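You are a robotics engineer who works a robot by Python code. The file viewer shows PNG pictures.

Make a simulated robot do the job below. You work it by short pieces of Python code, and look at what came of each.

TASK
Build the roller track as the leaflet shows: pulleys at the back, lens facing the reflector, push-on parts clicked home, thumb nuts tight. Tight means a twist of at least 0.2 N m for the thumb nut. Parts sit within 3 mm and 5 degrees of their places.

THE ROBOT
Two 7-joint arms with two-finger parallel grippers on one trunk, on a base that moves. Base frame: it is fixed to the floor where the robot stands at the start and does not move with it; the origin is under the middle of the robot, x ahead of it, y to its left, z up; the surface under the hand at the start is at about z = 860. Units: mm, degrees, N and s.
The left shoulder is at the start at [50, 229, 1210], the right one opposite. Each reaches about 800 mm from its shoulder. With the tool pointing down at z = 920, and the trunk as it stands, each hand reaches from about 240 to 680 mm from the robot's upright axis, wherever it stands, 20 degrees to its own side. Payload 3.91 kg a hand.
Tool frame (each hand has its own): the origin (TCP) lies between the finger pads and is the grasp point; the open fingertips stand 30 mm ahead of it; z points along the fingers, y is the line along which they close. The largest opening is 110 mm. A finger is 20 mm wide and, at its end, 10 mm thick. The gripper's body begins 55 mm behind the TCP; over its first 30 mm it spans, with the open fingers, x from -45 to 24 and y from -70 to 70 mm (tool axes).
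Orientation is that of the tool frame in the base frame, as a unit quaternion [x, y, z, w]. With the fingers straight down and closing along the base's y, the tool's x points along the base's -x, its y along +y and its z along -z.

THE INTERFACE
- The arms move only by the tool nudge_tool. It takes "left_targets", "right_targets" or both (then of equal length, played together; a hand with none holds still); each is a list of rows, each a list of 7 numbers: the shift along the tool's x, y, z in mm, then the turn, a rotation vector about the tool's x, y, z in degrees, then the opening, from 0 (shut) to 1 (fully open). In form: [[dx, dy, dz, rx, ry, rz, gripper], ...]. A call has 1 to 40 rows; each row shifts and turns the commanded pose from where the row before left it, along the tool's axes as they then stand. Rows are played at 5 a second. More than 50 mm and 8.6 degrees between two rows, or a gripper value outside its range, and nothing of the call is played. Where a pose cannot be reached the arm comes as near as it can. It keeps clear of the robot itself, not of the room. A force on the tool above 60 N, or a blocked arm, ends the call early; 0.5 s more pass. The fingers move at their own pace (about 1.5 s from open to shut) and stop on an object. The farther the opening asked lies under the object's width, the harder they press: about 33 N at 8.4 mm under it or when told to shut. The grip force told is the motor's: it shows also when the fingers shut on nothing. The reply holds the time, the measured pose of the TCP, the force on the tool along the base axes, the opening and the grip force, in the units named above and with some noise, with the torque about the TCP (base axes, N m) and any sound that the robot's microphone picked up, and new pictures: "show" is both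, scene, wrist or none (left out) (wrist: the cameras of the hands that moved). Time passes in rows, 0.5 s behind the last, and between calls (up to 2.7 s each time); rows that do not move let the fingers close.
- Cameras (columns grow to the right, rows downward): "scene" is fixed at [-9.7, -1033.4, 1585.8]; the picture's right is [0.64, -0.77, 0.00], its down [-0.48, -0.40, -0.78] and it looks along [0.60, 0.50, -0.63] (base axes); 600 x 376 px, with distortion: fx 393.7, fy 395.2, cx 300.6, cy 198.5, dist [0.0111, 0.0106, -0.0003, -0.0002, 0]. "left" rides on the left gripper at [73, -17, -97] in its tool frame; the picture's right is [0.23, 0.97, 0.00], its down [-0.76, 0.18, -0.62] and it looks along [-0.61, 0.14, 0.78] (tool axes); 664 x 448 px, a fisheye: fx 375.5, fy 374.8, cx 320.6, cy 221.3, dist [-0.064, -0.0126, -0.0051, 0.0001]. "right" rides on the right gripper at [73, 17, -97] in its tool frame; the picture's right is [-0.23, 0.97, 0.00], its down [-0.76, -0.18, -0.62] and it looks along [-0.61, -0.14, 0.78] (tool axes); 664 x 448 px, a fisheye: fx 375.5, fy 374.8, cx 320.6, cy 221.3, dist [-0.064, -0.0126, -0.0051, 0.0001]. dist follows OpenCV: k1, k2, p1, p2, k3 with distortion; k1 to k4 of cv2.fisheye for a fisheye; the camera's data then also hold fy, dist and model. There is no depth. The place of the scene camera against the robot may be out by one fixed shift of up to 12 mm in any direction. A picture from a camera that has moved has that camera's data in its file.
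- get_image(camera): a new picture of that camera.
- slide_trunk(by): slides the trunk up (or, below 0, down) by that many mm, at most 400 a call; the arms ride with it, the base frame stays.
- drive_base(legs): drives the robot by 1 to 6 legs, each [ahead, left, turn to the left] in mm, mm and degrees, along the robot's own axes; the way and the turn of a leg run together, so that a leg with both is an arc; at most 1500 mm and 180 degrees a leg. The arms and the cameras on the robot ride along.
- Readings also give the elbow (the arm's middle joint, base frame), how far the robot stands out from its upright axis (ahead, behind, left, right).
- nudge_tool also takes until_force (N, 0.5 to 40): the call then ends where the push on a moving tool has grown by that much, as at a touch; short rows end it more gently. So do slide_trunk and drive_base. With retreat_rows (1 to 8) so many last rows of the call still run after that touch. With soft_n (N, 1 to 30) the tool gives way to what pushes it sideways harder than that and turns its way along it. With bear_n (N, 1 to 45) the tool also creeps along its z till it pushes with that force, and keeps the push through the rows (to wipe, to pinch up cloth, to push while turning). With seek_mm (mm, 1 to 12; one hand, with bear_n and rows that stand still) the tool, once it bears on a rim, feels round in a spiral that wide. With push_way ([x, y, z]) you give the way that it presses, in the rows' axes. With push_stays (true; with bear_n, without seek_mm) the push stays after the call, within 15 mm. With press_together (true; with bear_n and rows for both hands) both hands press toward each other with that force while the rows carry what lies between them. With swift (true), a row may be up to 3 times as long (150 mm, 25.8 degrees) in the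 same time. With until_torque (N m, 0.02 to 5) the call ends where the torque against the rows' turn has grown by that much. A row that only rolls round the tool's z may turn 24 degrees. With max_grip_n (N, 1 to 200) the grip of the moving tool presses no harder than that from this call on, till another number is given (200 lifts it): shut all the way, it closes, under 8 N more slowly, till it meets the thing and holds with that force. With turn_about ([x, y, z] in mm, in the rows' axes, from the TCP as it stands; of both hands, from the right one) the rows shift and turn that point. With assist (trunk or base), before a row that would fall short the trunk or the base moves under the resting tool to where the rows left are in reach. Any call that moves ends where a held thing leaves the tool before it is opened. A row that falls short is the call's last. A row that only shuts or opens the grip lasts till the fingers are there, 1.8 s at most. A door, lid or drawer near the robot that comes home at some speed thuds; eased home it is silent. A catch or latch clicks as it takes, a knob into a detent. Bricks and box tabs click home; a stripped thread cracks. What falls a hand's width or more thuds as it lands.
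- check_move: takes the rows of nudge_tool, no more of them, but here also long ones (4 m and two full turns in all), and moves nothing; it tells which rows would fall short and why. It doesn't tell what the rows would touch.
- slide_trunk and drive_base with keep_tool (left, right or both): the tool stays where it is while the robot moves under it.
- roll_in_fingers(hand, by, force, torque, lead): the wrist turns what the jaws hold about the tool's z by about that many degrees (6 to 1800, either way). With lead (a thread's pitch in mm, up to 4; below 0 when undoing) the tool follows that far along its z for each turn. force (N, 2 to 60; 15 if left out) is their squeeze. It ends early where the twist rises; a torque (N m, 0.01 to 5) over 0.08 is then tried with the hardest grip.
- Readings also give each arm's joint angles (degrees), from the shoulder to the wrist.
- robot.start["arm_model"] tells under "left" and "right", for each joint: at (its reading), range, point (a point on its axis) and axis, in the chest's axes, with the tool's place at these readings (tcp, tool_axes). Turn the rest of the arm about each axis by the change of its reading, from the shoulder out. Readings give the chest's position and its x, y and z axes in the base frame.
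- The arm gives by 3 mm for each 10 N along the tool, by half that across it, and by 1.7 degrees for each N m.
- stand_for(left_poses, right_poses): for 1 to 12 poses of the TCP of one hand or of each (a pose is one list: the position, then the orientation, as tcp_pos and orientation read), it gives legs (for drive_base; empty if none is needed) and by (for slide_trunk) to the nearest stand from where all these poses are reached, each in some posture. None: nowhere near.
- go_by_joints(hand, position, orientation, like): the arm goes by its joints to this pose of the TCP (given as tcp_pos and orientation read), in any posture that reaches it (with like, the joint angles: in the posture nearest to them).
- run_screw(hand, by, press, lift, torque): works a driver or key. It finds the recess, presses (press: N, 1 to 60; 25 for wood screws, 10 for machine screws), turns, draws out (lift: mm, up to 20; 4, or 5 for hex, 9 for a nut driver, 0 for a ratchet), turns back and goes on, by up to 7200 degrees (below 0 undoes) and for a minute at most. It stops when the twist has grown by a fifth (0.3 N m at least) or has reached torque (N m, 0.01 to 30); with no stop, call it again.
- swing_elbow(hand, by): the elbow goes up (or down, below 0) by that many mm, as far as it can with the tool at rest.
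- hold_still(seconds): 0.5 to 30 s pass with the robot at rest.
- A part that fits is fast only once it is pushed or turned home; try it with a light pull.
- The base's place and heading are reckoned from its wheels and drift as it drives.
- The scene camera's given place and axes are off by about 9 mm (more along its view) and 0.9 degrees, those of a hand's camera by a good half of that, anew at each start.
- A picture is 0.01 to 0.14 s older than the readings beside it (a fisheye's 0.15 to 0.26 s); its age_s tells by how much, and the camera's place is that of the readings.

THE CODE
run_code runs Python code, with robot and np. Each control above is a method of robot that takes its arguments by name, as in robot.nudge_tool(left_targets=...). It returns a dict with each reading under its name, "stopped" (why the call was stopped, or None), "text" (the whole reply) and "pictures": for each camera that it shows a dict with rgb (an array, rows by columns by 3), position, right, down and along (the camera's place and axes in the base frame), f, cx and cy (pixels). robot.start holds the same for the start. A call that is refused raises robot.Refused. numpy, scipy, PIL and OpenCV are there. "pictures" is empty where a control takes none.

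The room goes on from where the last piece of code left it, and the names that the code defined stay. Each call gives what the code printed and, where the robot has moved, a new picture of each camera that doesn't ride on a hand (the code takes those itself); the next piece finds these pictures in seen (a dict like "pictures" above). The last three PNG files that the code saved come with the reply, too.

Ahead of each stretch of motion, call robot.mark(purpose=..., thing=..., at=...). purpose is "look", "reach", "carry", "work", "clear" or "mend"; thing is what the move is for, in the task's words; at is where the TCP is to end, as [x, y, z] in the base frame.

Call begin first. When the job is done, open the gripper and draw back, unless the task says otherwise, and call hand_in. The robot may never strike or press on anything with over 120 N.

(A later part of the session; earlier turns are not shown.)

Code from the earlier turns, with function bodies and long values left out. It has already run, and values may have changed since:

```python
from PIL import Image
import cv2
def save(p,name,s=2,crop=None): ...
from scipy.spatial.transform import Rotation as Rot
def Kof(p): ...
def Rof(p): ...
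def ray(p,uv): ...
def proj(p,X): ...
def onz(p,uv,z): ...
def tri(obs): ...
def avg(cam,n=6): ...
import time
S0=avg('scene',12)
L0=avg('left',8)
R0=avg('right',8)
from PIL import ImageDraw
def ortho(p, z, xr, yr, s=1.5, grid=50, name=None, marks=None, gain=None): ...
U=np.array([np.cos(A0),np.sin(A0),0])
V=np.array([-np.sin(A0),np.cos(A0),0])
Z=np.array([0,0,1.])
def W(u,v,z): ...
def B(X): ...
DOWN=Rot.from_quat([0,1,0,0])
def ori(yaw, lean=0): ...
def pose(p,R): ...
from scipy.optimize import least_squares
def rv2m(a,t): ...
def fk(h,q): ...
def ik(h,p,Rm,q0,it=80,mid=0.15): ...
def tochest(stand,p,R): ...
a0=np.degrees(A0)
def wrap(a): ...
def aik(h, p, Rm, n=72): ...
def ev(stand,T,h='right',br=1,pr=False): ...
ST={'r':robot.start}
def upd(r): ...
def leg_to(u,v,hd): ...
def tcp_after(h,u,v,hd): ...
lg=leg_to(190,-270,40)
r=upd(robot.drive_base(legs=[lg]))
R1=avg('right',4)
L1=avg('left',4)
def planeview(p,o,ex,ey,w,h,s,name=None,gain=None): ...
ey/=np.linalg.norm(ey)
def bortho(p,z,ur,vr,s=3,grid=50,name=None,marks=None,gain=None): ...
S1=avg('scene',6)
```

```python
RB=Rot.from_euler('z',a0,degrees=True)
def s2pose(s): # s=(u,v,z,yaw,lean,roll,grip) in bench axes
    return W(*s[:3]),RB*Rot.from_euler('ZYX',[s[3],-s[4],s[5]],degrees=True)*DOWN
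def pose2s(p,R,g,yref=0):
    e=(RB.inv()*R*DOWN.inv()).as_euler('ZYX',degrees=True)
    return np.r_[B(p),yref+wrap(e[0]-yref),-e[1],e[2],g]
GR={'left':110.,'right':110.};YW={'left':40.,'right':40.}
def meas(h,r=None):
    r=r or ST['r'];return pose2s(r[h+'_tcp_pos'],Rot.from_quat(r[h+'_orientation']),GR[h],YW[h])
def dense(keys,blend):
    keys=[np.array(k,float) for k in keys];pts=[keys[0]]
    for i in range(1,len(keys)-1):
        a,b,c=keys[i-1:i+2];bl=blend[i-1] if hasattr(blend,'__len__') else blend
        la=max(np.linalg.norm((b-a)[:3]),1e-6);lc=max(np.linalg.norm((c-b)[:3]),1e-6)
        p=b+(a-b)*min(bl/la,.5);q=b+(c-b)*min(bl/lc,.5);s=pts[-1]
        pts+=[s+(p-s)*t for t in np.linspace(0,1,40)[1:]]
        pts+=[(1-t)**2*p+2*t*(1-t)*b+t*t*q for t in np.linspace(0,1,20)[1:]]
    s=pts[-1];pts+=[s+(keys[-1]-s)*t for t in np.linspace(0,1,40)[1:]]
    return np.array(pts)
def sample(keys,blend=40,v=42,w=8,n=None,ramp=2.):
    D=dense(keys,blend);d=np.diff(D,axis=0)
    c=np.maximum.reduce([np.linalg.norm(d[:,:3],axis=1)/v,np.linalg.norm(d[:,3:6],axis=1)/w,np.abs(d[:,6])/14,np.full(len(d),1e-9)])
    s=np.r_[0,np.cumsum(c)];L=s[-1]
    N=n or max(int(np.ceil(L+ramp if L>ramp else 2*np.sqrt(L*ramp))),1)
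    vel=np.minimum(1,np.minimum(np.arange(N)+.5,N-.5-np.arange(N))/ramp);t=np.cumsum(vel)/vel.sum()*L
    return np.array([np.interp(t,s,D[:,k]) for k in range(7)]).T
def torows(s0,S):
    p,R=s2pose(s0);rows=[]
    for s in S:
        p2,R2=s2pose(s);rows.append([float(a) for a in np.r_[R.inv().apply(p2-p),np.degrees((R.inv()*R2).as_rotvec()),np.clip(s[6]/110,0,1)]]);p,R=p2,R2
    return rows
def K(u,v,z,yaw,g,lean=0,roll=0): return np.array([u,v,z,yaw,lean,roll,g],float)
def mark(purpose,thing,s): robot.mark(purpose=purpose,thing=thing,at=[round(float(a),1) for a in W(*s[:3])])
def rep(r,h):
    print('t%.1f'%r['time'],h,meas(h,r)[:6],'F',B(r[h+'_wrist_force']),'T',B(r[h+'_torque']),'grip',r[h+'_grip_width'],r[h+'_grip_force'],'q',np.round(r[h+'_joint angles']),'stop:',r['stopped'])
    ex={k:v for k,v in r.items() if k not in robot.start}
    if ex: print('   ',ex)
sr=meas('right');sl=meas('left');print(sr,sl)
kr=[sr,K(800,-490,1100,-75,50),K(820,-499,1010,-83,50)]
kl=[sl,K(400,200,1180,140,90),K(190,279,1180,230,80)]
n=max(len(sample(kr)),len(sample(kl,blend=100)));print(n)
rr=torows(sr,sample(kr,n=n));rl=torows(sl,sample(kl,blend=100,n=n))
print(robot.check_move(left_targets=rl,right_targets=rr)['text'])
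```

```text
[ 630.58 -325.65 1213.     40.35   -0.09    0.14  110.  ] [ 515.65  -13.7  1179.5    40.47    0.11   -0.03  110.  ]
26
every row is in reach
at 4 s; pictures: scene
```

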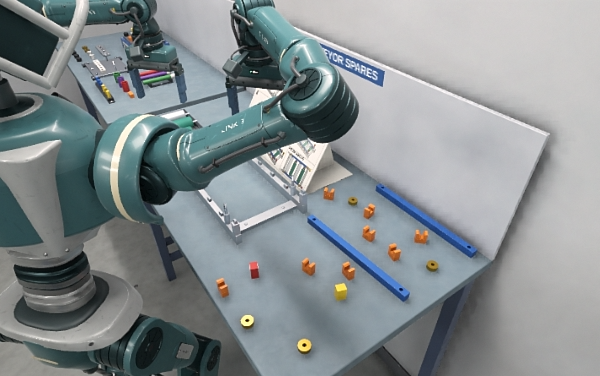

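```python
VIEWS={}
def shot(name,h='right',n=3):
    p=avg(h,n);p['r']=ST['r'];p['h']=h;VIEWS[name]=p;return p
R1['r']=ST['r'];R1['h']='right';VIEWS['R1']=R1;L1['r']=ST['r'];L1['h']='left';VIEWS['L1']=L1
R0['r']=robot.start;R0['h']='right';VIEWS['R0']=R0;L0['r']=robot.start;L0['h']='left';VIEWS['L0']=L0
mark('reach','first push-on bearing block',kr[-1])
r=upd(robot.nudge_tool(left_targets=rl[:14],right_targets=rr[:14]));YW['right']=-30;YW['left']=140
rep(r,'right');rep(r,'left');print(sample(kr,n=n)[13])
R2=shot('R2')
if not r['stopped']:
    r=upd(robot.nudge_tool(left_targets=rl[14:],right_targets=rr[14:]));YW['right']=-83;YW['left']=230;GR['right']=50;GR['left']=80
    rep(r,'right');rep(r,'left');print(r['text'])
R3=shot('R3');save(R2,'a.png');save(R3,'b.png')
```

```text
t7.0 right [ 737.2  -425.87 1145.2   -29.86    0.38    0.28] F [ 0.32 -0.02 -0.4 ] T [-0.02  0.05 -0.03] grip 73.1 0.0 q [ 28. 109. -17. 110. -70.  94. -96.] stop: None
    {"left joints allow a turn about the tool's z of": [150.0, -210.0], "right joints allow a turn about the tool's z of": [290.0, -80.0]}
t7.0 left [ 382.47  188.94 1179.5   143.11   -0.15    0.05] F [0.21 0.37 0.5 ] T [0.03 0.01 0.02] grip 90.2 0.1 q [ 127.   46. -110.   98.  -64.   94.  -29.] stop: None
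    {"left joints allow a turn about the tool's z of": [150.0, -210.0], "right joints allow a turn about the tool's z of": [290.0, -80.0]}
[ 733.9  -425.88 1144.09  -29.99   -0.03    0.05   73.41]
t9.9 right [ 822.01 -498.11 1009.3   -82.84    0.26   -0.23] F [ 0.15 -0.17  0.8 ] T [-0.02 -0.04  0.  ] grip 50.1 0.0 q [ 19. 102. -33.  91. -79.  77. -62.] stop: None
    {"left joints allow a turn about the tool's z of": [210.0, -130.0], "right joints allow a turn about the tool's z of": [280.0, -110.0]}
t9.9 left [ 191.96  278.32 1178.9   230.08    0.14    0.07] F [ 0.46 -0.19 -0.1 ] T [ 0.03 -0.    0.01] grip 81.2 0.1 q [ 142.   80. -117.  107.  -74.  110.   37.] stop: None
    {"left joints allow a turn about the tool's z of": [210.0, -130.0], "right joints allow a turn about the tool's z of": [280.0, -110.0]}
time: 9.9
left_tcp_pos: [256.3, 220.5, 1178.9]
left_orientation: [0.953, 0.304, -0.001, 0.001]
left_wrist_force: [0.4, -0.3, -0.1]
left_torque: [0.03, -0.01, 0.01]
left_grip_width: 81.2
left_grip_force: 0.1
left_joint angles: [141.5, 79.7, -117.2, 106.6, -74.5, 110.1, 37.3]
left_elbow: [-25.2, 209.4, 1260.6]
right_tcp_pos: [668.7, -690.4, 1009.3]
right_orientation: [0.752, 0.659, -0.003, 0.0]
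right_wrist_force: [0.1, -0.2, 0.8]
right_torque: [-0.03, -0.03, 0.0]
right_grip_width: 50.1
right_grip_force: 0.0
right_joint angles: [19.4, 102.0, -33.3, 91.2, -78.6, 76.7, -62.2]
right_elbow: [387.6, -772.1, 1266.6]
left joints allow a turn about the tool's z of: [210.0, -130.0]
right joints allow a turn about the tool's z of: [280.0, -110.0]
trunk travel left (down, up): [-430.0, 73.0]
robot x, y, heading: [115.9, -311.0, 25.8]
stands out: [456.0, 295.0, 593.0, 633.0]
chest position: [112.8, -310.2, 1209.2]
chest axes: [[0.901, 0.4339, 0.0], [-0.4339, 0.901, 0.0], [0.0, 0.0, 1.0]]
at 10 s; pictures: scene, a.png, b.png
```

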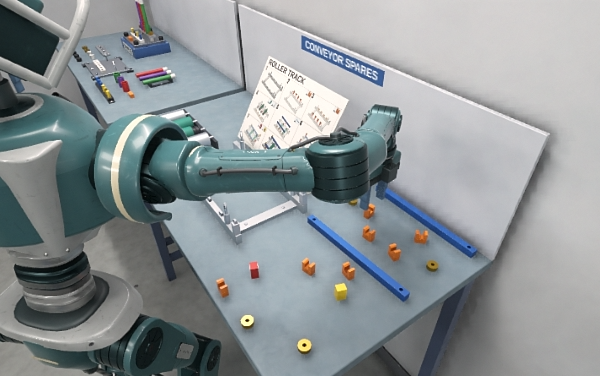

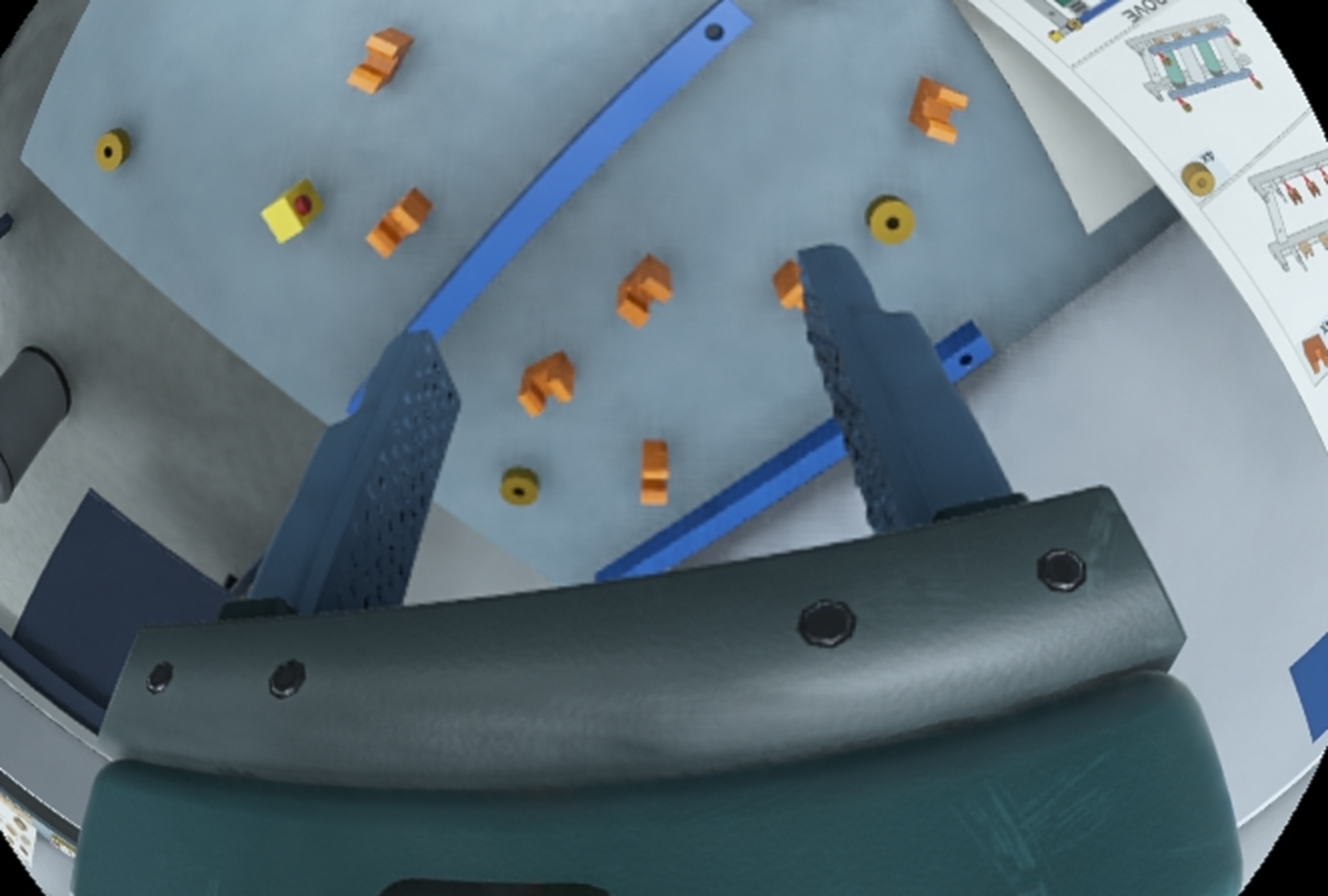

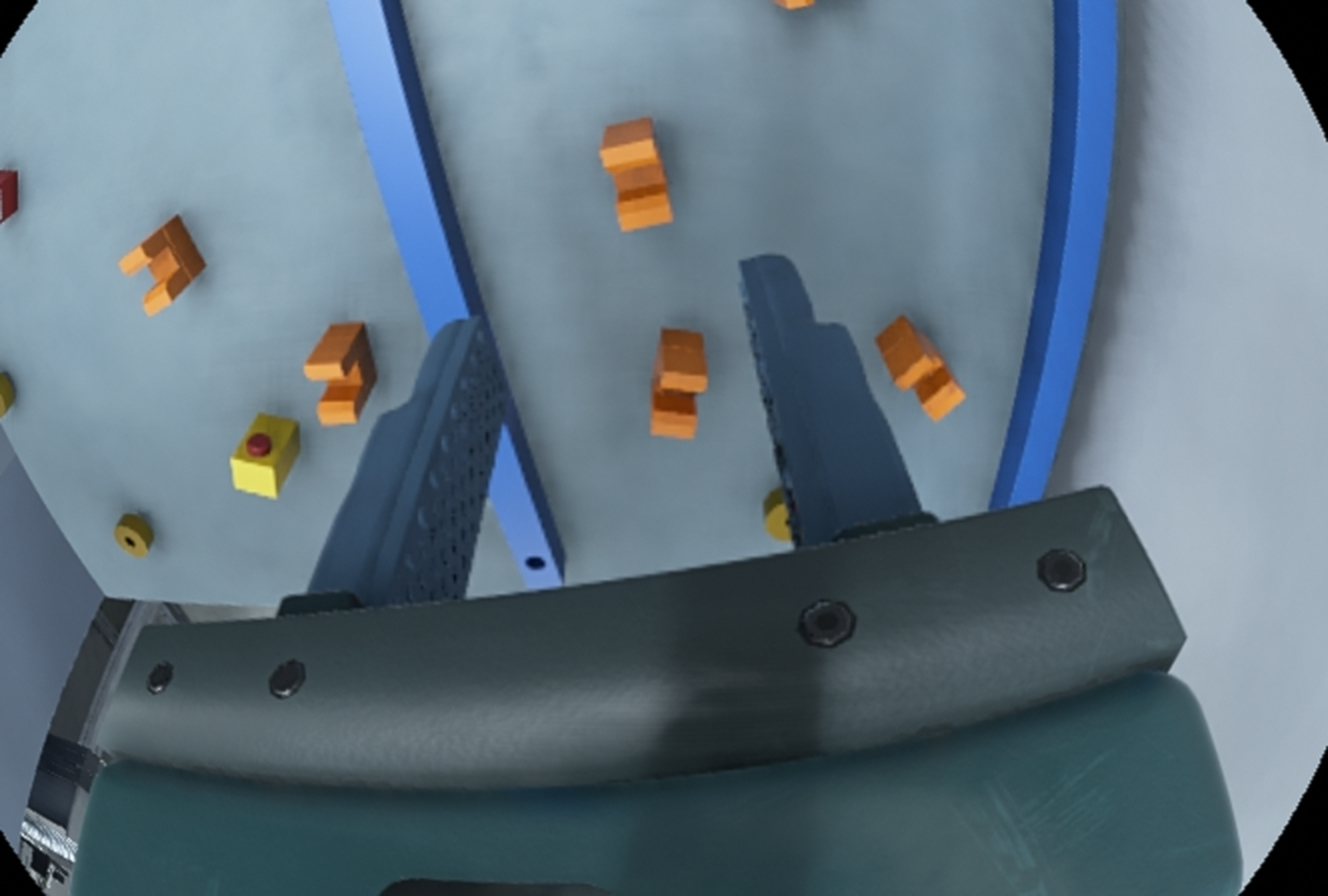

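```python
for nm,p in VIEWS.items():
    h=p['h'];r=p['r'];Rt=Rot.from_quat(r[h+'_orientation'])
    x,Rk,_,_=fk(h,r[h+'_joint angles']);Rc=np.array(r['chest axes']).T;xk=Rc@x+r['chest position']
    print(nm,Rt.inv().apply(p['position']-r[h+'_tcp_pos']),np.round(Rt.inv().apply(Rof(p)).ravel()*1000),'fk',(Rc@Rk).T@(p['position']-xk))
def zoom(p,c,hw=40,s=10,name=None,pts=None,gain=None,lines=None,hh=None):
    hh=hh or hw;x0=int(c[0]-hw);y0=int(c[1]-hh)
    im=p['rgb']
    if gain: im=np.clip((im.astype(float)-gain[0])*255/(gain[1]-gain[0]),0,255).astype(np.uint8)
    I=Image.fromarray(im).crop((x0,y0,x0+2*hw,y0+2*hh)).resize((2*hw*s,2*hh*s),Image.BICUBIC);d=ImageDraw.Draw(I,'RGBA')
    f=lambda q:((q[0]-x0+.5)*s,(q[1]-y0+.5)*s)
    for x in range((x0//10+1)*10,x0+2*hw,10): d.line([(f((x,0))[0],0),(f((x,0))[0],8)],fill='red');d.text((f((x,0))[0]+2,8),str(x),fill='red')
    for y in range((y0//10+1)*10,y0+2*hh,10): d.line([(0,f((0,y))[1]),(8,f((0,y))[1])],fill='red');d.text((10,f((0,y))[1]-5),str(y),fill='red')
    if pts is not None:
        for q in pts: a,b=f(q);d.ellipse([a-1.5,b-1.5,a+1.5,b+1.5],fill=(0,255,0,255))
    if lines is not None:
        for l in lines: d.line([f(q) for q in l],fill=(255,0,255,170))
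    if name: I.save(name)
    return I
def mosaic(ims,name,cols=3):
    w=max(i.width for i in ims);h=max(i.height for i in ims);M=Image.new('RGB',(w*min(cols,len(ims)),h*((len(ims)-1)//cols+1)))
    for k,i in enumerate(ims): M.paste(i,((k%cols)*w,(k//cols)*h))
    M.save(name)
mosaic([zoom(R3,(318,88),35,7),zoom(R3,(82,132),35,7),zoom(R3,(170,186),35,7),zoom(R2,(469,55),24,10),zoom(R2,(322,145),24,10),zoom(R1,(257,177),24,10)],'a.png')
mosaic([zoom(R3,(205,225),70,5,gain=(20,160),hh=90),zoom(R3,(410,200),70,5,gain=(20,160),hh=90)],'b.png')
mosaic([zoom(R1,(135,240),70,5,gain=(20,160),hh=90),zoom(R1,(500,190),70,5,gain=(20,160),hh=90)],'c.png')
```

```text
R1 [ 70.85  16.55 -97.85] [-227.  974.    2. -760. -176. -625. -609. -143.  781.] fk [ 72.42  16.49 -97.75]
L1 [ 74.13 -17.14 -95.94] [ 227.  974.    0. -762.  178. -623. -606.  142.  782.] fk [ 74.16 -16.98 -96.64]
R0 [ 72.27  16.74 -98.1 ] [-231.  973.   -1. -762. -182. -622. -605. -143.  783.] fk [ 71.73  17.   -97.82]
L0 [ 73.04 -16.85 -95.95] [ 226.  974.    1. -762.  177. -623. -607.  140.  782.] fk [ 72.16 -16.15 -96.02]
R2 [ 73.76  16.46 -97.21] [-228.  974.    0. -761. -179. -624. -607. -143.  782.] fk [ 71.89  16.14 -97.54]
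R3 [ 72.28  17.12 -98.3 ] [-229.  973.    0. -764. -179. -620. -604. -142.  785.] fk [ 70.73  17.31 -97.91]
at 10 s; pictures: a.png, b.png, c.png
```

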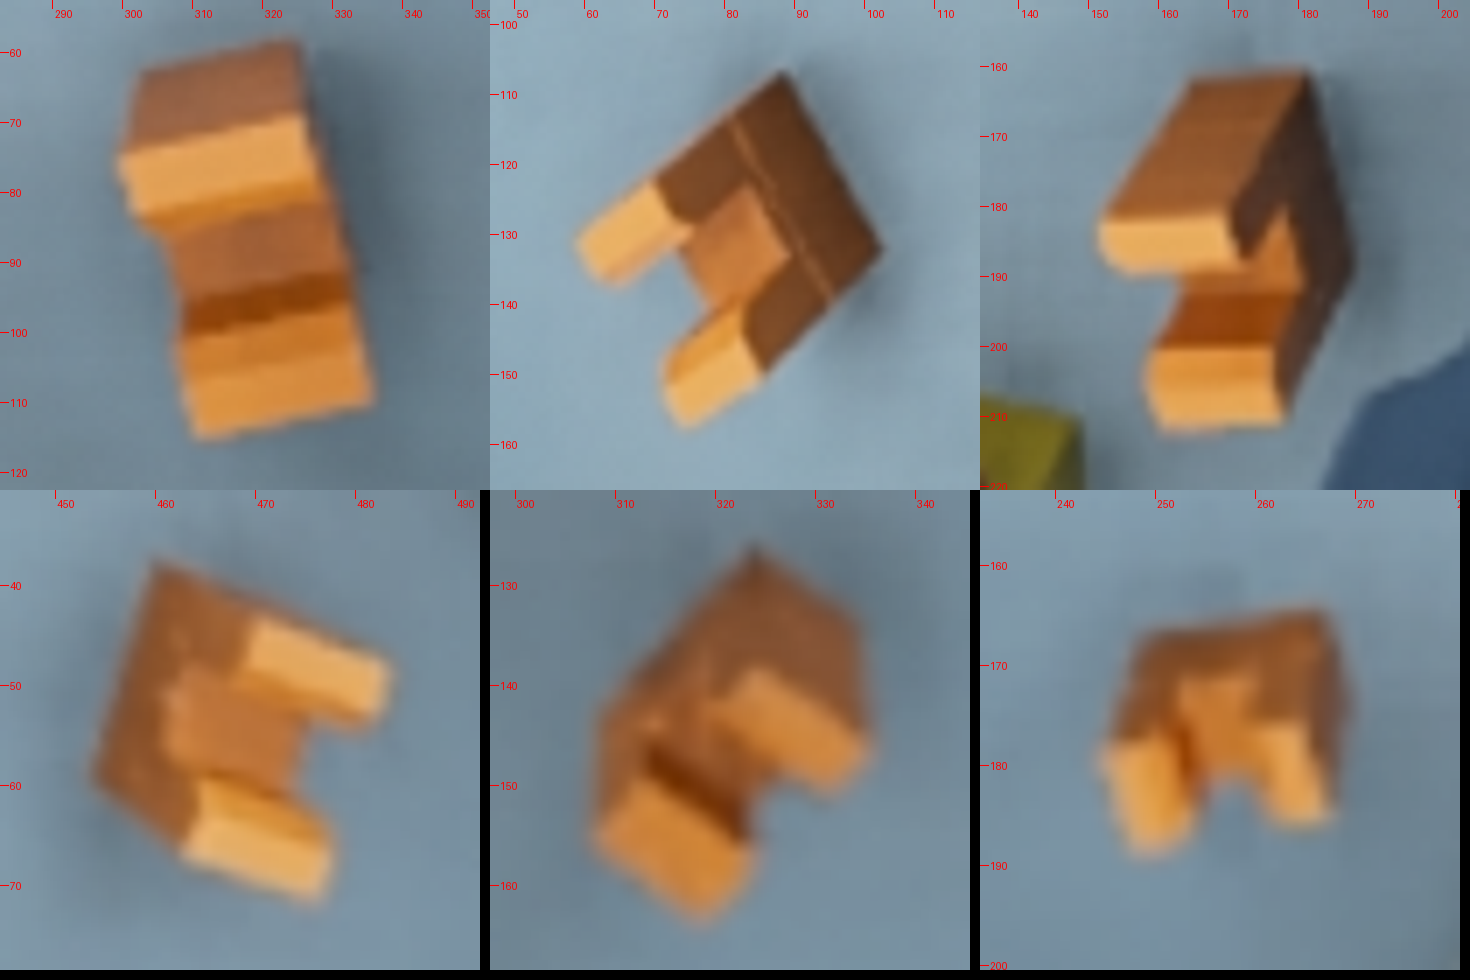

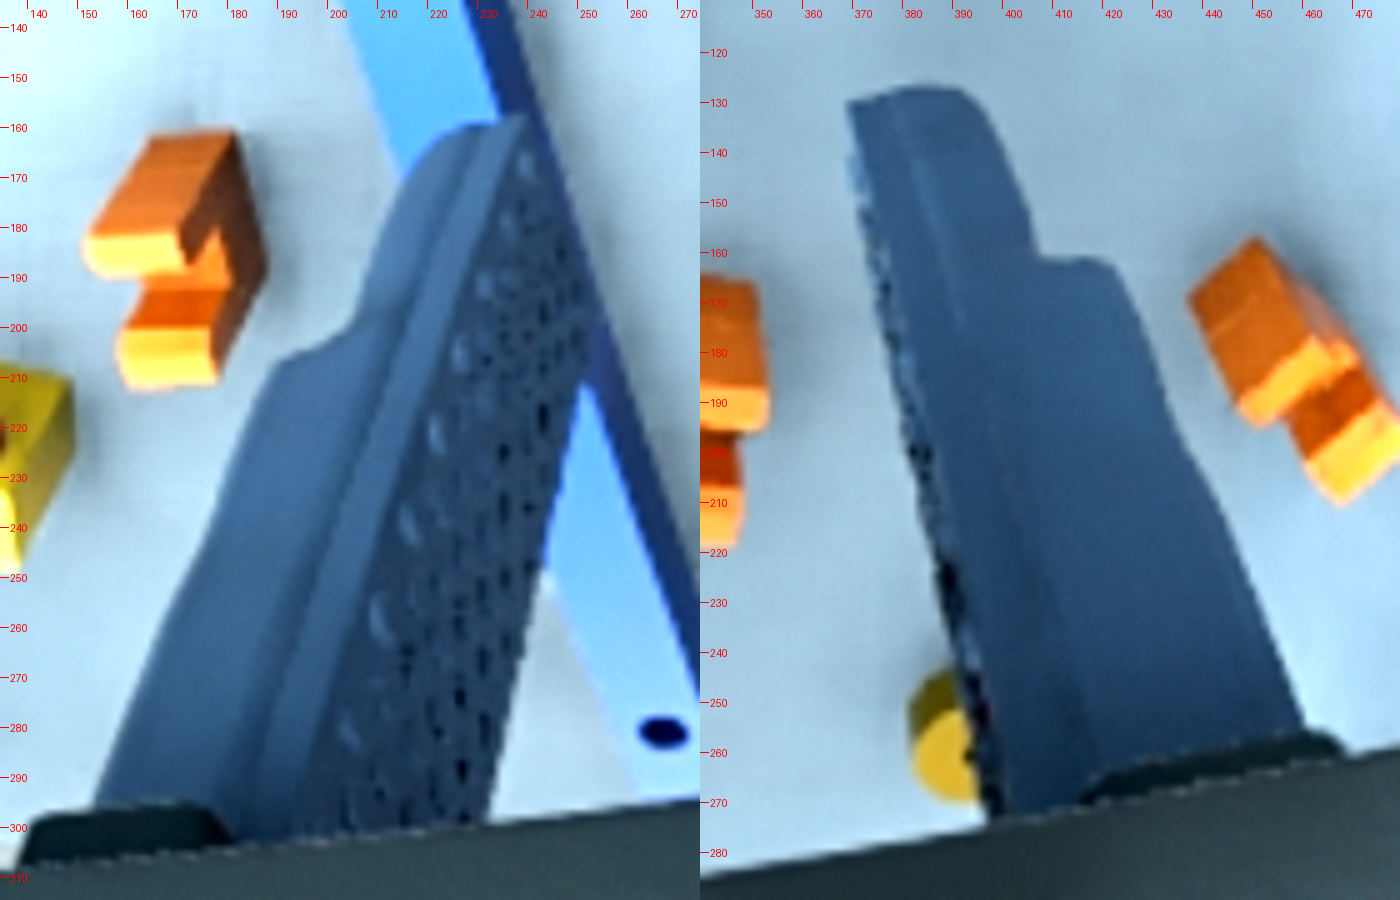

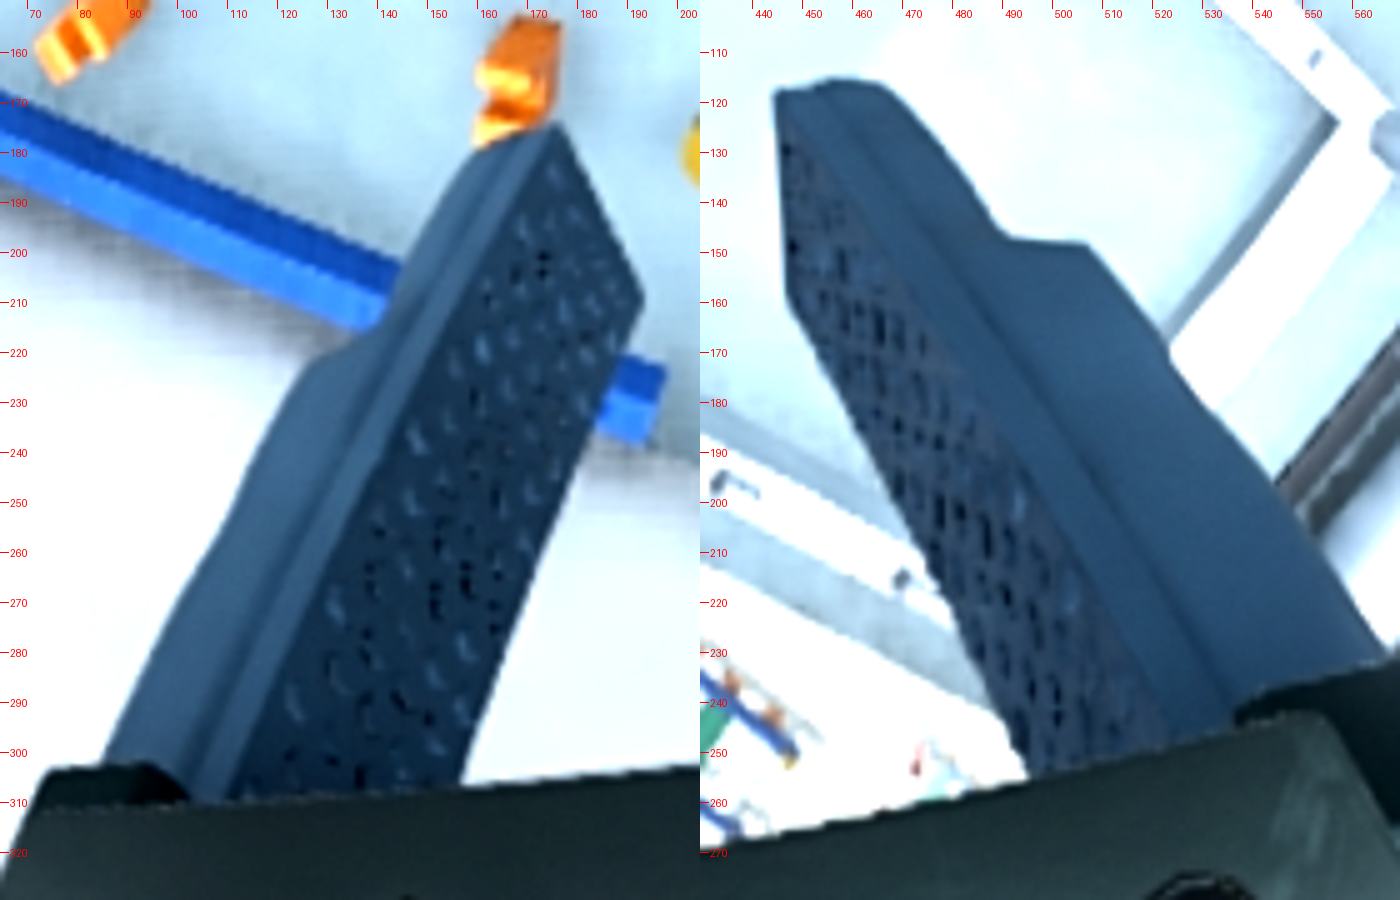

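```python
from scipy.spatial import ConvexHull
from scipy.ndimage import map_coordinates
def nominal(h):
    sg=1 if h=='right' else -1;az=np.radians(13.2)*sg;el=np.radians(38.53)
    al=np.array([-np.cos(az)*np.sin(el),-np.sin(az)*np.sin(el),np.cos(el)]);ri=np.array([-np.sin(az),np.cos(az),0])
    return np.array([72.8,17.0*sg,-97.2]),np.array([ri,np.cross(al,ri),al])
MB=np.array([U,V,Z])
def toolpose(p):  # bench axes, from the camera's reported place
    c,M=nominal(p['h']);Rt=MB@Rof(p).T@M;return B(p['position'])-Rt@c,Rt
def cam2s(p):
    t,Rt=toolpose(p);return pose2s(W(*t),Rot.from_matrix(MB.T@Rt),GR[p['h']],YW[p['h']])
PAR={};PRI={}
def addp(k,v,sd): PAR[k]=np.array(v,float);PRI[k]=(np.array(v,float),np.ones(len(v))*np.array(sd,float))
for h in ('left','right'): addp('m'+h,[0]*6,[4,4,4,.5,.5,.5])
addp('mscene',[0]*6,[10,10,10,1,1,1]);addp('st0',[0]*3,[4,4,.6]);addp('st1',[0]*3,1e-3)
def rvm(d): return cv2.Rodrigues(np.radians(np.array(d,float)))[0]
def rz(d): c,s=np.cos(np.radians(d)),np.sin(np.radians(d));return np.array([[c,-s,0],[s,c,0],[0,0,1.]])
C0=np.array([650,-120,0.]);STAND=['st1']
def reg(name,p,stand=None):
    p['name']=name;p['stand']=stand or STAND[0];VIEWS[name]=p
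    if p['h']!='scene':
        p['tp']=toolpose(p);p['g']=p['r'][p['h']+'_grip_width'];addp('v'+name,[0]*6,[.25,.25,.25,.03,.03,.03])
    p['f32']=p['rgb'].astype(np.float32)
for nm in list(VIEWS): reg(nm,VIEWS[nm],'st0' if nm[1]=='0' else 'st1')
S0['h']='scene';reg('S0',S0)
def shot(name,h='right',n=3):
    p=avg(h,n);p['r']=ST['r'];p['h']=h;reg(name,p);return p
def wtool(p,Pm):
    t,Rt=p['tp'];s=Pm[p['stand']];Rs=rz(s[2]);d=Pm['v'+p['name']]
    return Rs@(t-C0)+C0+[s[0],s[1],0]+d[:3],Rs@Rt@rvm(d[3:])
def ccam(p,Pm=None,tool=False): # calibrated camera in bench axes (or tool axes)
    Pm=Pm or PAR;m=Pm['m'+p['h']]
    if p['h']=='scene': return B(p['position'])+m[:3],rvm(m[3:])@Rof(p)@MB.T
    c,M=nominal(p['h']);c=c+m[:3];M=rvm(m[3:])@M
    if tool: return c,M
    t,Rt=wtool(p,Pm);return t+Rt@c,M@Rt.T
def cal(p,tool=False,base=True):
    if isinstance(p,str): p=VIEWS[p]
    c,M=ccam(p,tool=tool);q=dict(p)
    if base and not tool: c=MB.T@c;M=M@MB
    q['position']=c;q['right'],q['down'],q['along']=M;return q
def pj(p,cM,X):
    c=(X-cM[0])@cM[1].T;k=p['dist']
    if p['model']=='fisheye':
        r=np.hypot(c[:,0],c[:,1]);th=np.arctan2(r,c[:,2]);t2=th*th
        m=c[:,:2]*(th*(1+t2*(k[0]+t2*(k[1]+t2*(k[2]+t2*k[3]))))/np.maximum(r,1e-9))[:,None]
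        m[th>1.3]=9
    else:
        m=c[:,:2]/c[:,2:];r2=(m*m).sum(1);x,y=m.T
        m=m*(1+k[0]*r2+k[1]*r2**2)[:,None]+np.c_[2*k[2]*x*y+k[3]*(r2+2*x*x),k[2]*(r2+2*y*y)+2*k[3]*x*y]
    return m*[p['f'],p['fy']]+[p['cx'],p['cy']]
# shapes: (vertices, edges, convex parts)
def prism(prof,y0,y1,parts=None):
    n=len(prof);Vx=np.array([[a,y,b] for y in (y0,y1) for a,b in prof],float)
    E=[(i+o,(i+1)%n+o) for o in (0,n) for i in range(n)]+[(i,i+n) for i in range(n)]
    return Vx,E,[list(q)+[i+n for i in q] for q in (parts or [range(n)])]
def box(x0,x1,y0,y1,z0,z1): return prism([(x0,z0),(x1,z0),(x1,z1),(x0,z1)],y0,y1)
def ring(x,y,z,r,n=16): a=np.arange(n)*2*np.pi/n;r=r*(1+np.pi**2/n**2/3);return np.c_[x+r*np.cos(a),y+r*np.sin(a),np.full(n,z)],[(i,(i+1)%n) for i in range(n)],[]
def join(*S):
    Vx=[];E=[];C=[];o=0
    for v,e,c in S: Vx.append(v);E+=[(a+o,b+o) for a,b in e];C+=[[i+o for i in q] for q in c];o+=len(v)
    return np.concatenate(Vx),E,C
def cyl(x,y,z0,z1,r,n=20): v,e,c=join(ring(x,y,z0,r,n),ring(x,y,z1,r,n));return v,e,[list(range(2*n))]
def place(S,x,y,z,yaw): return S[0]@rz(yaw).T+[x,y,z],S[1],S[2]
addp('tz',[860],4);addp('bdim',[28,16,35,20,10,3,3],2)
def blockshape(Pm):
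    L,w,H,h,s,c,c2=Pm['bdim']
    return prism([(-L/2,0),(L/2,0),(L/2,h),(L/2,H),(s/2+c,H),(s/2,H-c2),(s/2,h),(-s/2,h),(-s/2,H-c2),(-s/2-c,H),(-L/2,H),(-L/2,h)],-w/2,w/2,[[0,1,2,11],[2,3,4,5,6],[7,8,9,10,11]])
OBJ={}
def ontable(k,shape): OBJ[k]=lambda Pm,p=None:place(shape(Pm),Pm[k][0],Pm[k][1],Pm['tz'][0],Pm[k][2])
addp('fing',[10,30,0],[.2,.05,.5])
def fingers(Pm,p):
    a,z,o=Pm['fing'];g=p['g']/2+o
    return np.array([[x,y,zz] for y in (-g,g) for x,zz in ((a,z),(-a,z),(-a,-15),(a,-20))],float),[(0,1),(1,2)]+([(4,5),(5,6)] if g>30 else []),[]
def gripmask(p):
    cM=ccam(p,tool=True);M=np.zeros(p['rgb'].shape[:2],np.uint8);g=p['g']/2
    def fill(b):
        v,e,_=b;X=np.concatenate([np.linspace(v[i],v[j],12) for i,j in e]);uv=pj(p,cM,X);uv=uv[np.abs(uv).max(1)<2000]
        cv2.fillConvexPoly(M,cv2.convexHull(np.round(uv).astype(np.int32)),1)
    for sg in (-1,1): fill(box(-10,10,sg*g,sg*(g+11),-55,30));fill(box(-10,10,sg*g,sg*(g+15.5),-55,6))
    uv=pj(p,cM,np.linspace([22,-90,-54],[22,90,-54],30));cv2.fillPoly(M,[np.round(np.r_[uv,[[700,500],[-30,500]]]).astype(np.int32)],1)
    return cv2.dilate(M,np.ones((5,5),np.uint8))
# first estimate from hand-picked points
fp=[('R1',[10,-55,30],[175.5,174]),('R1',[-10,-55,30],[193.5,209]),('R1',[10,55,30],[444.3,117.5]),('R1',[-10,55,30],[447,159]),('R3',[10,-25.05,30],[239.5,157.5]),('R3',[10,25.05,30],[369,129.7])]
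for v,X,uv in fp: print(pj(VIEWS[v],ccam(VIEWS[v],tool=True),np.array([X],float))-uv)
def dark(v,uv,r=3.5):
    g=VIEWS[v]['f32'].max(2);c=np.array(uv,float)
    for i in range(6):
        y,x=np.mgrid[int(c[1])-8:int(c[1])+9,int(c[0])-8:int(c[0])+9];m=np.hypot(x-c[0],y-c[1])<=r;a=g[y,x];w=np.maximum(0,(a[m].min()*.4+np.percentile(a[m],85)*.6)-a)*m
        c=np.array([(w*x).sum(),(w*y).sum()])/w.sum()
    return c
PT={'n2':[('R1',(210,181.5)),('R2',(445.7,111)),('S0',(352.5,199.7))],'n3':[('R1',(51.5,113.5)),('R2',(258.7,245.3)),('S0',(432,264))],
 'n1':[('R0',(55.3,143.3)),('R2',(53.6,75.5)),('R3',(64.5,270.5)),('S0',(303.8,344.3))],'n0':[('R0',(98.5,98)),('S0',(246.8,320))],
 'h0':[('R0',(228.3,261)),('R1',(240.5,94.3)),('R2',(356.6,15.6)),('S0',(313.7,218.7))],'h1':[('R0',(88.3,258.3)),('R1',(57.2,44.6)),('R3',(267.2,281)),('S0',(400.5,289))],
 'h2':[('R2',(482.3,179)),('S0',(382,187))],'h3':[('R1',(40.5,168.7)),('S0',(468.5,246.5))]}
PO=[]
for k,l in PT.items():
    o=[(v,dark(v,uv,2.5 if v=='S0' else (5 if k[0]=='h' and v!='R0' else 3.5))) for v,uv in l]
    X,e=tri([(cal(v,base=False),uv) for v,uv in o]);print(k,X,e);addp('p'+k,X,100);PO+=[(v,'p'+k,uv) for v,uv in o]
def solve(free,resf,loss='soft_l1',pr=False):
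    ix=np.cumsum([0]+[len(PAR[k]) for k in free])
    def un(x): Q=dict(PAR);Q.update({k:x[ix[i]:ix[i+1]] for i,k in enumerate(free)});return Q
    def f(x):
        Q=un(x);r=resf(Q);r=np.sign(r)*np.sqrt(np.log1p(r*r)) if loss=='cauchy' else r
        return np.concatenate([r]+[(Q[k]-PRI[k][0])/PRI[k][1] for k in free])
    x=np.concatenate([PAR[k] for k in free])
    def jac(x):
        f0=f(x);return np.array([(f(x+np.eye(len(x))[i]*1e-4)-f0)/1e-4 for i in range(len(x))]).T
    s=least_squares(f,x,jac=jac,max_nfev=8,x_scale='jac');PAR.update(un(s.x));sd=np.sqrt(np.diag(np.linalg.inv(s.jac.T@s.jac)))
    if pr:
        for i,k in enumerate(free):
            if pr>1 or k[0]!='v': print(' ',k,PAR[k],'+-',sd[ix[i]:ix[i+1]])
def rp(Q):
    r=[(pj(VIEWS[v],ccam(VIEWS[v],Q,True),np.array([X],float))[0]-uv)/.6 for v,X,uv in fp]
    r+=[(pj(VIEWS[v],ccam(VIEWS[v],Q),Q[k][None])[0]-uv)/.3 for v,k,uv in PO]
    r+=[np.diff([Q['p'+a+str(i)][2] for i in range(4)])/.2 for a in 'nh']
    return np.concatenate(r)
solve(['mright','mscene','st0']+['p'+k for k in PT]+['vR%d'%i for i in range(4)],rp,pr=2);print(rp(PAR))
```

```text
[[11.57  2.97]]
[[11.55  4.84]]
[[10.27  4.31]]
[[9.92 6.41]]
[[13.18  2.9 ]]
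[[10.69  4.25]]
n2 [ 882.4  -372.36  874.72] [1.1, 2.9, 1.8]
n3 [ 875.5  -666.69  873.85] [1.4, 2.6, 1.2]
n1 [ 502.27 -658.14  873.56] [4.5, 0.7, 5.0, 3.2]
n0 [ 438.03 -547.07  876.6 ] [2.0, 2.0]
h0 [ 737.31 -380.42  880.45] [5.3, 2.8, 3.3, 1.6]
h1 [ 754.63 -678.01  877.17] [6.6, 4.4, 4.9, 3.5]
h2 [ 989.65 -382.82  876.63] [2.2, 2.2]
h3 [ 994.93 -683.09  880.02] [3.2, 3.2]
  mright [-2.82  4.15  0.25  0.07 -0.03  0.02] +- [0.27 0.27 0.3  0.08 0.09 0.09]
  mscene [ 1.4   6.23  1.77  0.23 -0.06  0.29] +- [3.19 3.07 3.53 0.18 0.21 0.16]
  st0 [-0.18  4.56  0.51] +- [1.36 1.01 0.14]
  pn2 [ 885.13 -368.25  872.89] +- [0.68 0.59 1.07]
  pn3 [ 878.19 -663.06  872.92] +- [0.71 0.91 1.08]
  pn1 [ 507.91 -655.65  872.89] +- [0.91 0.76 1.05]
  pn0 [ 442.94 -542.    872.88] +- [0.93 0.96 1.07]
  ph0 [ 741.28 -374.64  877.6 ] +- [0.41 0.36 1.06]
  ph1 [ 758.88 -673.29  877.66] +- [0.55 0.8  1.04]
  ph2 [ 990.84 -379.87  877.74] +- [1.   0.82 1.06]
  ph3 [ 998.87 -678.89  877.82] +- [0.99 1.21 1.08]
  vR0 [-0.    0.02  0.17  0.02 -0.02 -0.  ] +- [0.25 0.25 0.24 0.03 0.03 0.03]
  vR1 [ 0.09 -0.27 -0.1  -0.01  0.01  0.02] +- [0.24 0.24 0.24 0.03 0.03 0.03]
  vR2 [-0.15  0.3  -0.09 -0.02  0.02  0.  ] +- [0.23 0.23 0.23 0.03 0.03 0.03]
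  vR3 [ 0.06 -0.06  0.01  0.01 -0.   -0.01] +- [0.24 0.24 0.24 0.03 0.03 0.03]
[ 0.63 -0.69  1.21  2.57 -0.38 -1.53  0.43  3.45  1.36 -1.53 -2.42 -0.85 -0.95  0.58  0.14 -0.41 -0.96  0.39 -0.44  0.84  0.21  0.07 -1.17  1.61
  0.2  -0.87  0.48 -0.63  0.15  0.93  0.66 -0.47 -0.3  -0.8   0.81 -0.82  0.68  0.28 -1.93  0.31 -0.04 -1.14 -0.64 -0.52 -1.23  2.75 -0.05 -0.41
  0.17 -0.54 -1.48  1.42  0.09  0.37 -0.71  0.38  2.79 -2.43  3.06 -1.91  0.06  0.02  0.12  0.29  0.4   0.44]
at 10 s; pictures: none, as the robot has not moved
```

```python
def hidden(c,X,Vx,parts,eps=.15):
    hid=np.zeros(len(X),bool);d=c-X
    for q in parts:
        eq=ConvexHull(Vx[q]).equations;a=X@eq[:,:3].T+eq[:,3]+eps;b=d@eq[:,:3].T
        with np.errstate(all='ignore'): t=-a/b
        lo=np.max(np.where(b<0,t,0),1).clip(0);hi=np.min(np.where(b>0,t,1),1)
        hid|=(lo<hi)&~np.any((b==0)&(a>0),1)
    return hid
TOOLOBJ={'fing'};OBJ['fing']=fingers
def edges(v,k,rng=3,step=3,occ=(),thr=5,nomask=False):
    p=VIEWS[v];cM=ccam(p,tool=k in TOOLOBJ);Vx,E,parts=OBJ[k](PAR,p);I=[]
    uv=pj(p,cM,Vx)
    for i,j in E:
        L=min(np.linalg.norm(uv[i]-uv[j]),500)
        if L<2.5: continue
        n=int(min(max(L//step,1),30));I+=[(i,j,t) for t in (np.arange(n)+.5)/n*(1-2/(L+2))+1/(L+2)]
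    I=np.array(I).reshape(-1,3);i=I[:,0].astype(int);j=I[:,1].astype(int);t=I[:,2:];X=Vx[i]*(1-t)+Vx[j]*t
    a=pj(p,cM,X);d=pj(p,cM,X+(Vx[j]-Vx[i])*1e-3)-a;d/=np.maximum(np.linalg.norm(d,axis=1),1e-12)[:,None];n=np.c_[-d[:,1],d[:,0]]
    H,Wd=p['rgb'].shape[:2];ok=(a[:,0]>3)&(a[:,0]<Wd-4)&(a[:,1]>3)&(a[:,1]<H-4)&(np.hypot(a[:,0]-p['cx'],a[:,1]-p['cy'])<360)
    ok&=~hidden(cM[0],X,Vx,parts)
    for o in occ:
        V2,_,p2=OBJ[o](PAR,p)
        if o in TOOLOBJ and k not in TOOLOBJ: tt,Rt=wtool(p,PAR);V2=V2@Rt.T+tt
        ok&=~hidden(cM[0],X,V2,p2,-.5)
    if p['h']!='scene' and k!='fing' and not nomask:
        if 'gm' not in p: p['gm']=gripmask(p)
        ok&=p['gm'][np.round(a[:,1]).clip(0,H-1).astype(int),np.round(a[:,0]).clip(0,Wd-1).astype(int)]==0
    i,j,t,a,n,d=[x[ok] for x in (i,j,t,a,n,d)];a_all=a
    if len(a)==0: return None
    s=np.arange(-rng-1,rng+1.01,.25);pr=0
    for o in (-1,0,1):
        q=a[:,None]+n[:,None]*s[None,:,None]+d[:,None]*o*.8
        pr=pr+cv2.remap(p['f32'],q[...,0].astype(np.float32),q[...,1].astype(np.float32),cv2.INTER_CUBIC)/3
    g=np.linalg.norm(pr[:,4:]-pr[:,:-4],axis=2);s=s[2:-2]
    lm=np.zeros_like(g);lm[:,1:-1]=(g[:,1:-1]>=g[:,2:])&(g[:,1:-1]>g[:,:-2])
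    sc=g*lm*np.exp(-.5*(s/(rng*.7))**2);m=sc.argmax(1).clip(1,len(s)-2);r=np.arange(len(m))
    den=g[r,m-1]-2*g[r,m]+g[r,m+1];off=s[m]+.125*(g[r,m-1]-g[r,m+1])/np.where(den<0,den,-1e9)
    ok=(sc[r,m]>0)&(g[r,m]>thr*1.7)
    if not ok.any(): return None
    return dict(v=v,k=k,i=i[ok],j=j[ok],t=t[ok],n=n[ok],uv=(a+n*off[:,None])[ok],w=np.minimum(1,g[r,m][ok]/25))
def eres(e,Q):
    p=VIEWS[e['v']];Vx=OBJ[e['k']](Q,p)[0];X=Vx[e['i']]*(1-e['t'])+Vx[e['j']]*e['t']
    return ((pj(p,ccam(p,Q,e['k'] in TOOLOBJ),X)-e['uv'])*e['n']).sum(1)
class Spy(dict):
    def __getitem__(s,k): s.used.add(k);return dict.__getitem__(s,k)
def gn(free,terms,it=4,pr=0):
    # terms: list of (function, robust); sparse numerical Gauss-Newton
    ix=dict(zip(free,np.cumsum([0]+[len(PAR[k]) for k in free])));N=sum(len(PAR[k]) for k in free)
    for _ in range(it):
        Hs=np.diag(np.concatenate([1/PRI[k][1]**2 for k in free]));gs=np.concatenate([(PAR[k]-PRI[k][0])/PRI[k][1]**2 for k in free])
        for f,wt in terms:
            Q=Spy(PAR);Q.used=set();r=f(Q);ks=[k for k in Q.used if k in ix];J=[];cols=[]
            if not ks: continue
            Q=dict(PAR)
            for k in ks:
                for a in range(len(PAR[k])):
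                    x=PAR[k].copy();x[a]+=1e-3;Q[k]=x;J.append((f(Q)-r)/1e-3);cols.append(ix[k]+a)
                Q[k]=PAR[k]
            J=np.array(J);w=wt/(1+r*r/2);Hs[np.ix_(cols,cols)]+=(J*w)@J.T;gs[cols]+=(J*w)@r
        dx=-np.linalg.solve(Hs,gs)
        for k in free: PAR[k]=PAR[k]+dx[ix[k]:ix[k]+len(PAR[k])]
    sd=np.sqrt(np.diag(np.linalg.inv(Hs)))
    if pr:
        for k in free:
            if pr>1 or k[0] not in 'vp': print(' ',k,PAR[k],'+-',sd[ix[k]:ix[k]+len(PAR[k])])
EDG={}
def eterm(e): return (lambda Q:eres(e,Q)/.4),e['w']*.3
def fit(pairs,free,rngs=(4,2.5,1.5),extra=(),pr=1,occ={},**kw):
    for n_,rg in enumerate(rngs):
        es=[e for e in (edges(v,k,rg,occ=occ.get(v,()) if k not in occ.get(v,()) else [o for o in occ[v] if o!=k and k not in TOOLOBJ],**kw) for v,k in pairs) if e]
        gn(free,[eterm(e) for e in es]+list(extra),3,pr if n_==len(rngs)-1 else 0)
    for e in es: EDG[e['v'],e['k']]=e
    if pr: print('  med res',' '.join('%s/%s:%.2f(%d)'%(e['v'],e['k'],np.median(np.abs(eres(e,PAR))),len(e['i'])) for e in es))
def overlay(v,ks,name=None,s=None,c=None,hw=None,hh=None,gain=None,size=480):
    p=VIEWS[v];L=[]
    for k in ks:
        cM=ccam(p,tool=k in TOOLOBJ);Vx,E,parts=OBJ[k](PAR,p)
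        X=np.concatenate([np.linspace(Vx[i],Vx[j],13) for i,j in E]);hd=hidden(cM[0],X,Vx,parts).reshape(-1,13);uv=pj(p,cM,X).reshape(-1,13,2)
        for a,b in zip(uv,hd): L+=[a[m:m+2] for m in range(12) if not(b[m] or b[m+1]) and np.abs(a[m:m+2]).max()<900]
    al=np.concatenate(L).clip([0,0],[664,448])
    if c is None: c=(al.min(0)+al.max(0))/2
    if hw is None: hw=int((al.max(0)-al.min(0)).max()/2+8)
    return zoom(p,c,hw,s or max(1,int(size/2/hw)),name,lines=L,gain=gain,hh=hh)
binit=[(441,-435,-93),(634,-499,-112),(699,-562,-94),(824,-496,-82),(826,-580,-104),(846,-304,-50),(885,-432,5),(925,-579,-43)]
for i,b in enumerate(binit): addp('b%d'%i,b,[20,20,30]);ontable('b%d'%i,blockshape)
def orange(p):
    a=p['f32'];return (a[...,0]>a[...,2]+12)&(a[...,0]>a[...,1]*1.17)&(a[...,1]>a[...,2]*.95)
def silh(p,k,Q,S=2):
    cM=ccam(p,Q,k in TOOLOBJ);Vx,E,parts=OBJ[k](Q,p);uv=pj(p,cM,Vx);M=np.zeros(p['rgb'].shape[:2],np.uint8)
    for q in parts: cv2.fillConvexPoly(M,cv2.convexHull(np.round(uv[q]*16).astype(np.int32)),255,cv2.LINE_AA,4)
    return M
def coarse(k,vs,col=orange,steps=(4,2,1,.5),sc=(1,1,3)):
    Ms=[]
    for v in vs:
        p=VIEWS[v];m=col(p)*2.-1
        if p['h']!='scene':
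            if 'gm' not in p: p['gm']=gripmask(p)
            m[(p['gm']>0)&(m<0)]=0
        Ms.append(m.astype(np.float32))
    def f(x): Q=dict(PAR);Q[k]=x;return sum(float((silh(VIEWS[v],k,Q)*m).sum()) for v,m in zip(vs,Ms))
    x=PAR[k].copy();b=f(x)
    for st in steps:
        for it in range(8):
            ch=False
            for a in range(len(sc)):
                for sg in (1,-1):
                    y=x.copy();y[a]+=sg*st*sc[a];c=f(y)
                    if c>b: x,b,ch=y,c,True
            if not ch: break
    PAR[k]=x
BV={0:['S0','R0'],1:['S0','R2','R3'],2:['S0','R1','R2','R3'],3:['S0','R0','R1','R2','R3'],4:['S0','R1','R2','R3'],5:['S0','R1','R2'],6:['S0','R1','R2'],7:['S0','R1','R2','R3']}
t=time.time()
for i in range(8): coarse('b%d'%i,BV[i]);print(PAR['b%d'%i])
pterms=[((lambda Q,v=v,k=k,uv=uv:(pj(VIEWS[v],ccam(VIEWS[v],Q),Q[k][None])[0]-uv)/.4),1.) for v,k,uv in PO]+[((lambda Q,a=a:np.diff([Q['p'+a+str(i)][2] for i in range(4)])/.2),1.) for a in 'nh']
pairs=[(v,'b%d'%i) for i in range(8) for v in BV[i]]+[(v,'fing') for v in ('R0','R1','R2','R3')]
free=['mright','mscene','st0','tz','bdim','fing']+['b%d'%i for i in range(8)]+['p'+k for k in PT]+['vR%d'%i for i in range(4)]
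fit(pairs,free,(3,2,1.5,1.5),pterms);print(time.time()-t)
mosaic([overlay(v,[k]) for v,k in [('R3','b3'),('R3','b1'),('R3','b2'),('R2','b5'),('R1','b4'),('R0','b0')]],'a.png')
overlay('R1',['fing'],'b.png',s=3,hh=110);
```

```text
[ 438.5 -436.5  -91.5]
[ 632.5 -499.   -73. ]
[ 700.5 -563.   -94. ]
[ 825. -499.  -85.]
[ 830.5 -582.5 -102.5]
[ 843.5 -308.5  -62. ]
[ 887. -434.    5.]
[ 922. -581.  -43.]
  mright [-2.49  4.72 -1.46  0.04  0.06  0.06] +- [0.29 0.17 0.26 0.05 0.06 0.05]
  mscene [ 5.41 -0.2   0.47  0.02  0.32 -0.07] +- [2.59 2.66 2.77 0.16 0.17 0.13]
  st0 [-0.02  5.1   0.45] +- [1.22 0.8  0.13]
  tz [859.49] +- [0.61]
  bdim [27.85 15.83 30.96 16.28 10.78  2.8   3.28] +- [0.11 0.09 0.2  0.24 0.12 0.1  0.16]
  fing [ 9.85 30.    0.51] +- [0.18 0.05 0.09]
  b0 [ 438.47 -436.2   -94.6 ] +- [0.7  0.86 1.41]
  b1 [ 631.71 -499.31  -76.19] +- [0.32 0.28 0.59]
  b2 [ 700.04 -563.68  -94.86] +- [0.26 0.32 0.47]
  b3 [ 824.9  -499.36  -83.12] +- [0.25 0.31 0.45]
  b4 [ 830.76 -583.7  -104.68] +- [0.28 0.4  0.47]
  b5 [ 844.68 -308.4   -54.09] +- [0.39 0.35 0.94]
  b6 [ 886.2  -434.52    9.82] +- [0.4  0.43 1.5 ]
  b7 [ 926.25 -584.61  -45.36] +- [0.39 0.47 0.49]
  med res S0/b0:0.23(30) R0/b0:0.19(48) S0/b1:0.10(22) R2/b1:0.19(61) R3/b1:0.17(97) S0/b2:0.10(29) R1/b2:0.13(46) R2/b2:0.24(63) R3/b2:0.24(98) S0/b3:0.13(21) R0/b3:0.20(23) R1/b3:0.16(54) R2/b3:0.27(59) R3/b3:0.29(105) S0/b4:0.11(22) R1/b4:0.16(53) R2/b4:0.22(60) R3/b4:0.31(100) S0/b5:0.24(23) R1/b5:0.30(53) R2/b5:0.20(71) S0/b6:0.18(19) R1/b6:0.24(35) R2/b6:0.23(17) S0/b7:0.16(23) R1/b7:0.20(42) R2/b7:0.31(58) R3/b7:0.17(88) R0/fing:0.13(79) R1/fing:0.12(79) R2/fing:0.20(79) R3/fing:0.27(33)
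1.8963146209716797
at 10 s; pictures: a.png, b.png
```

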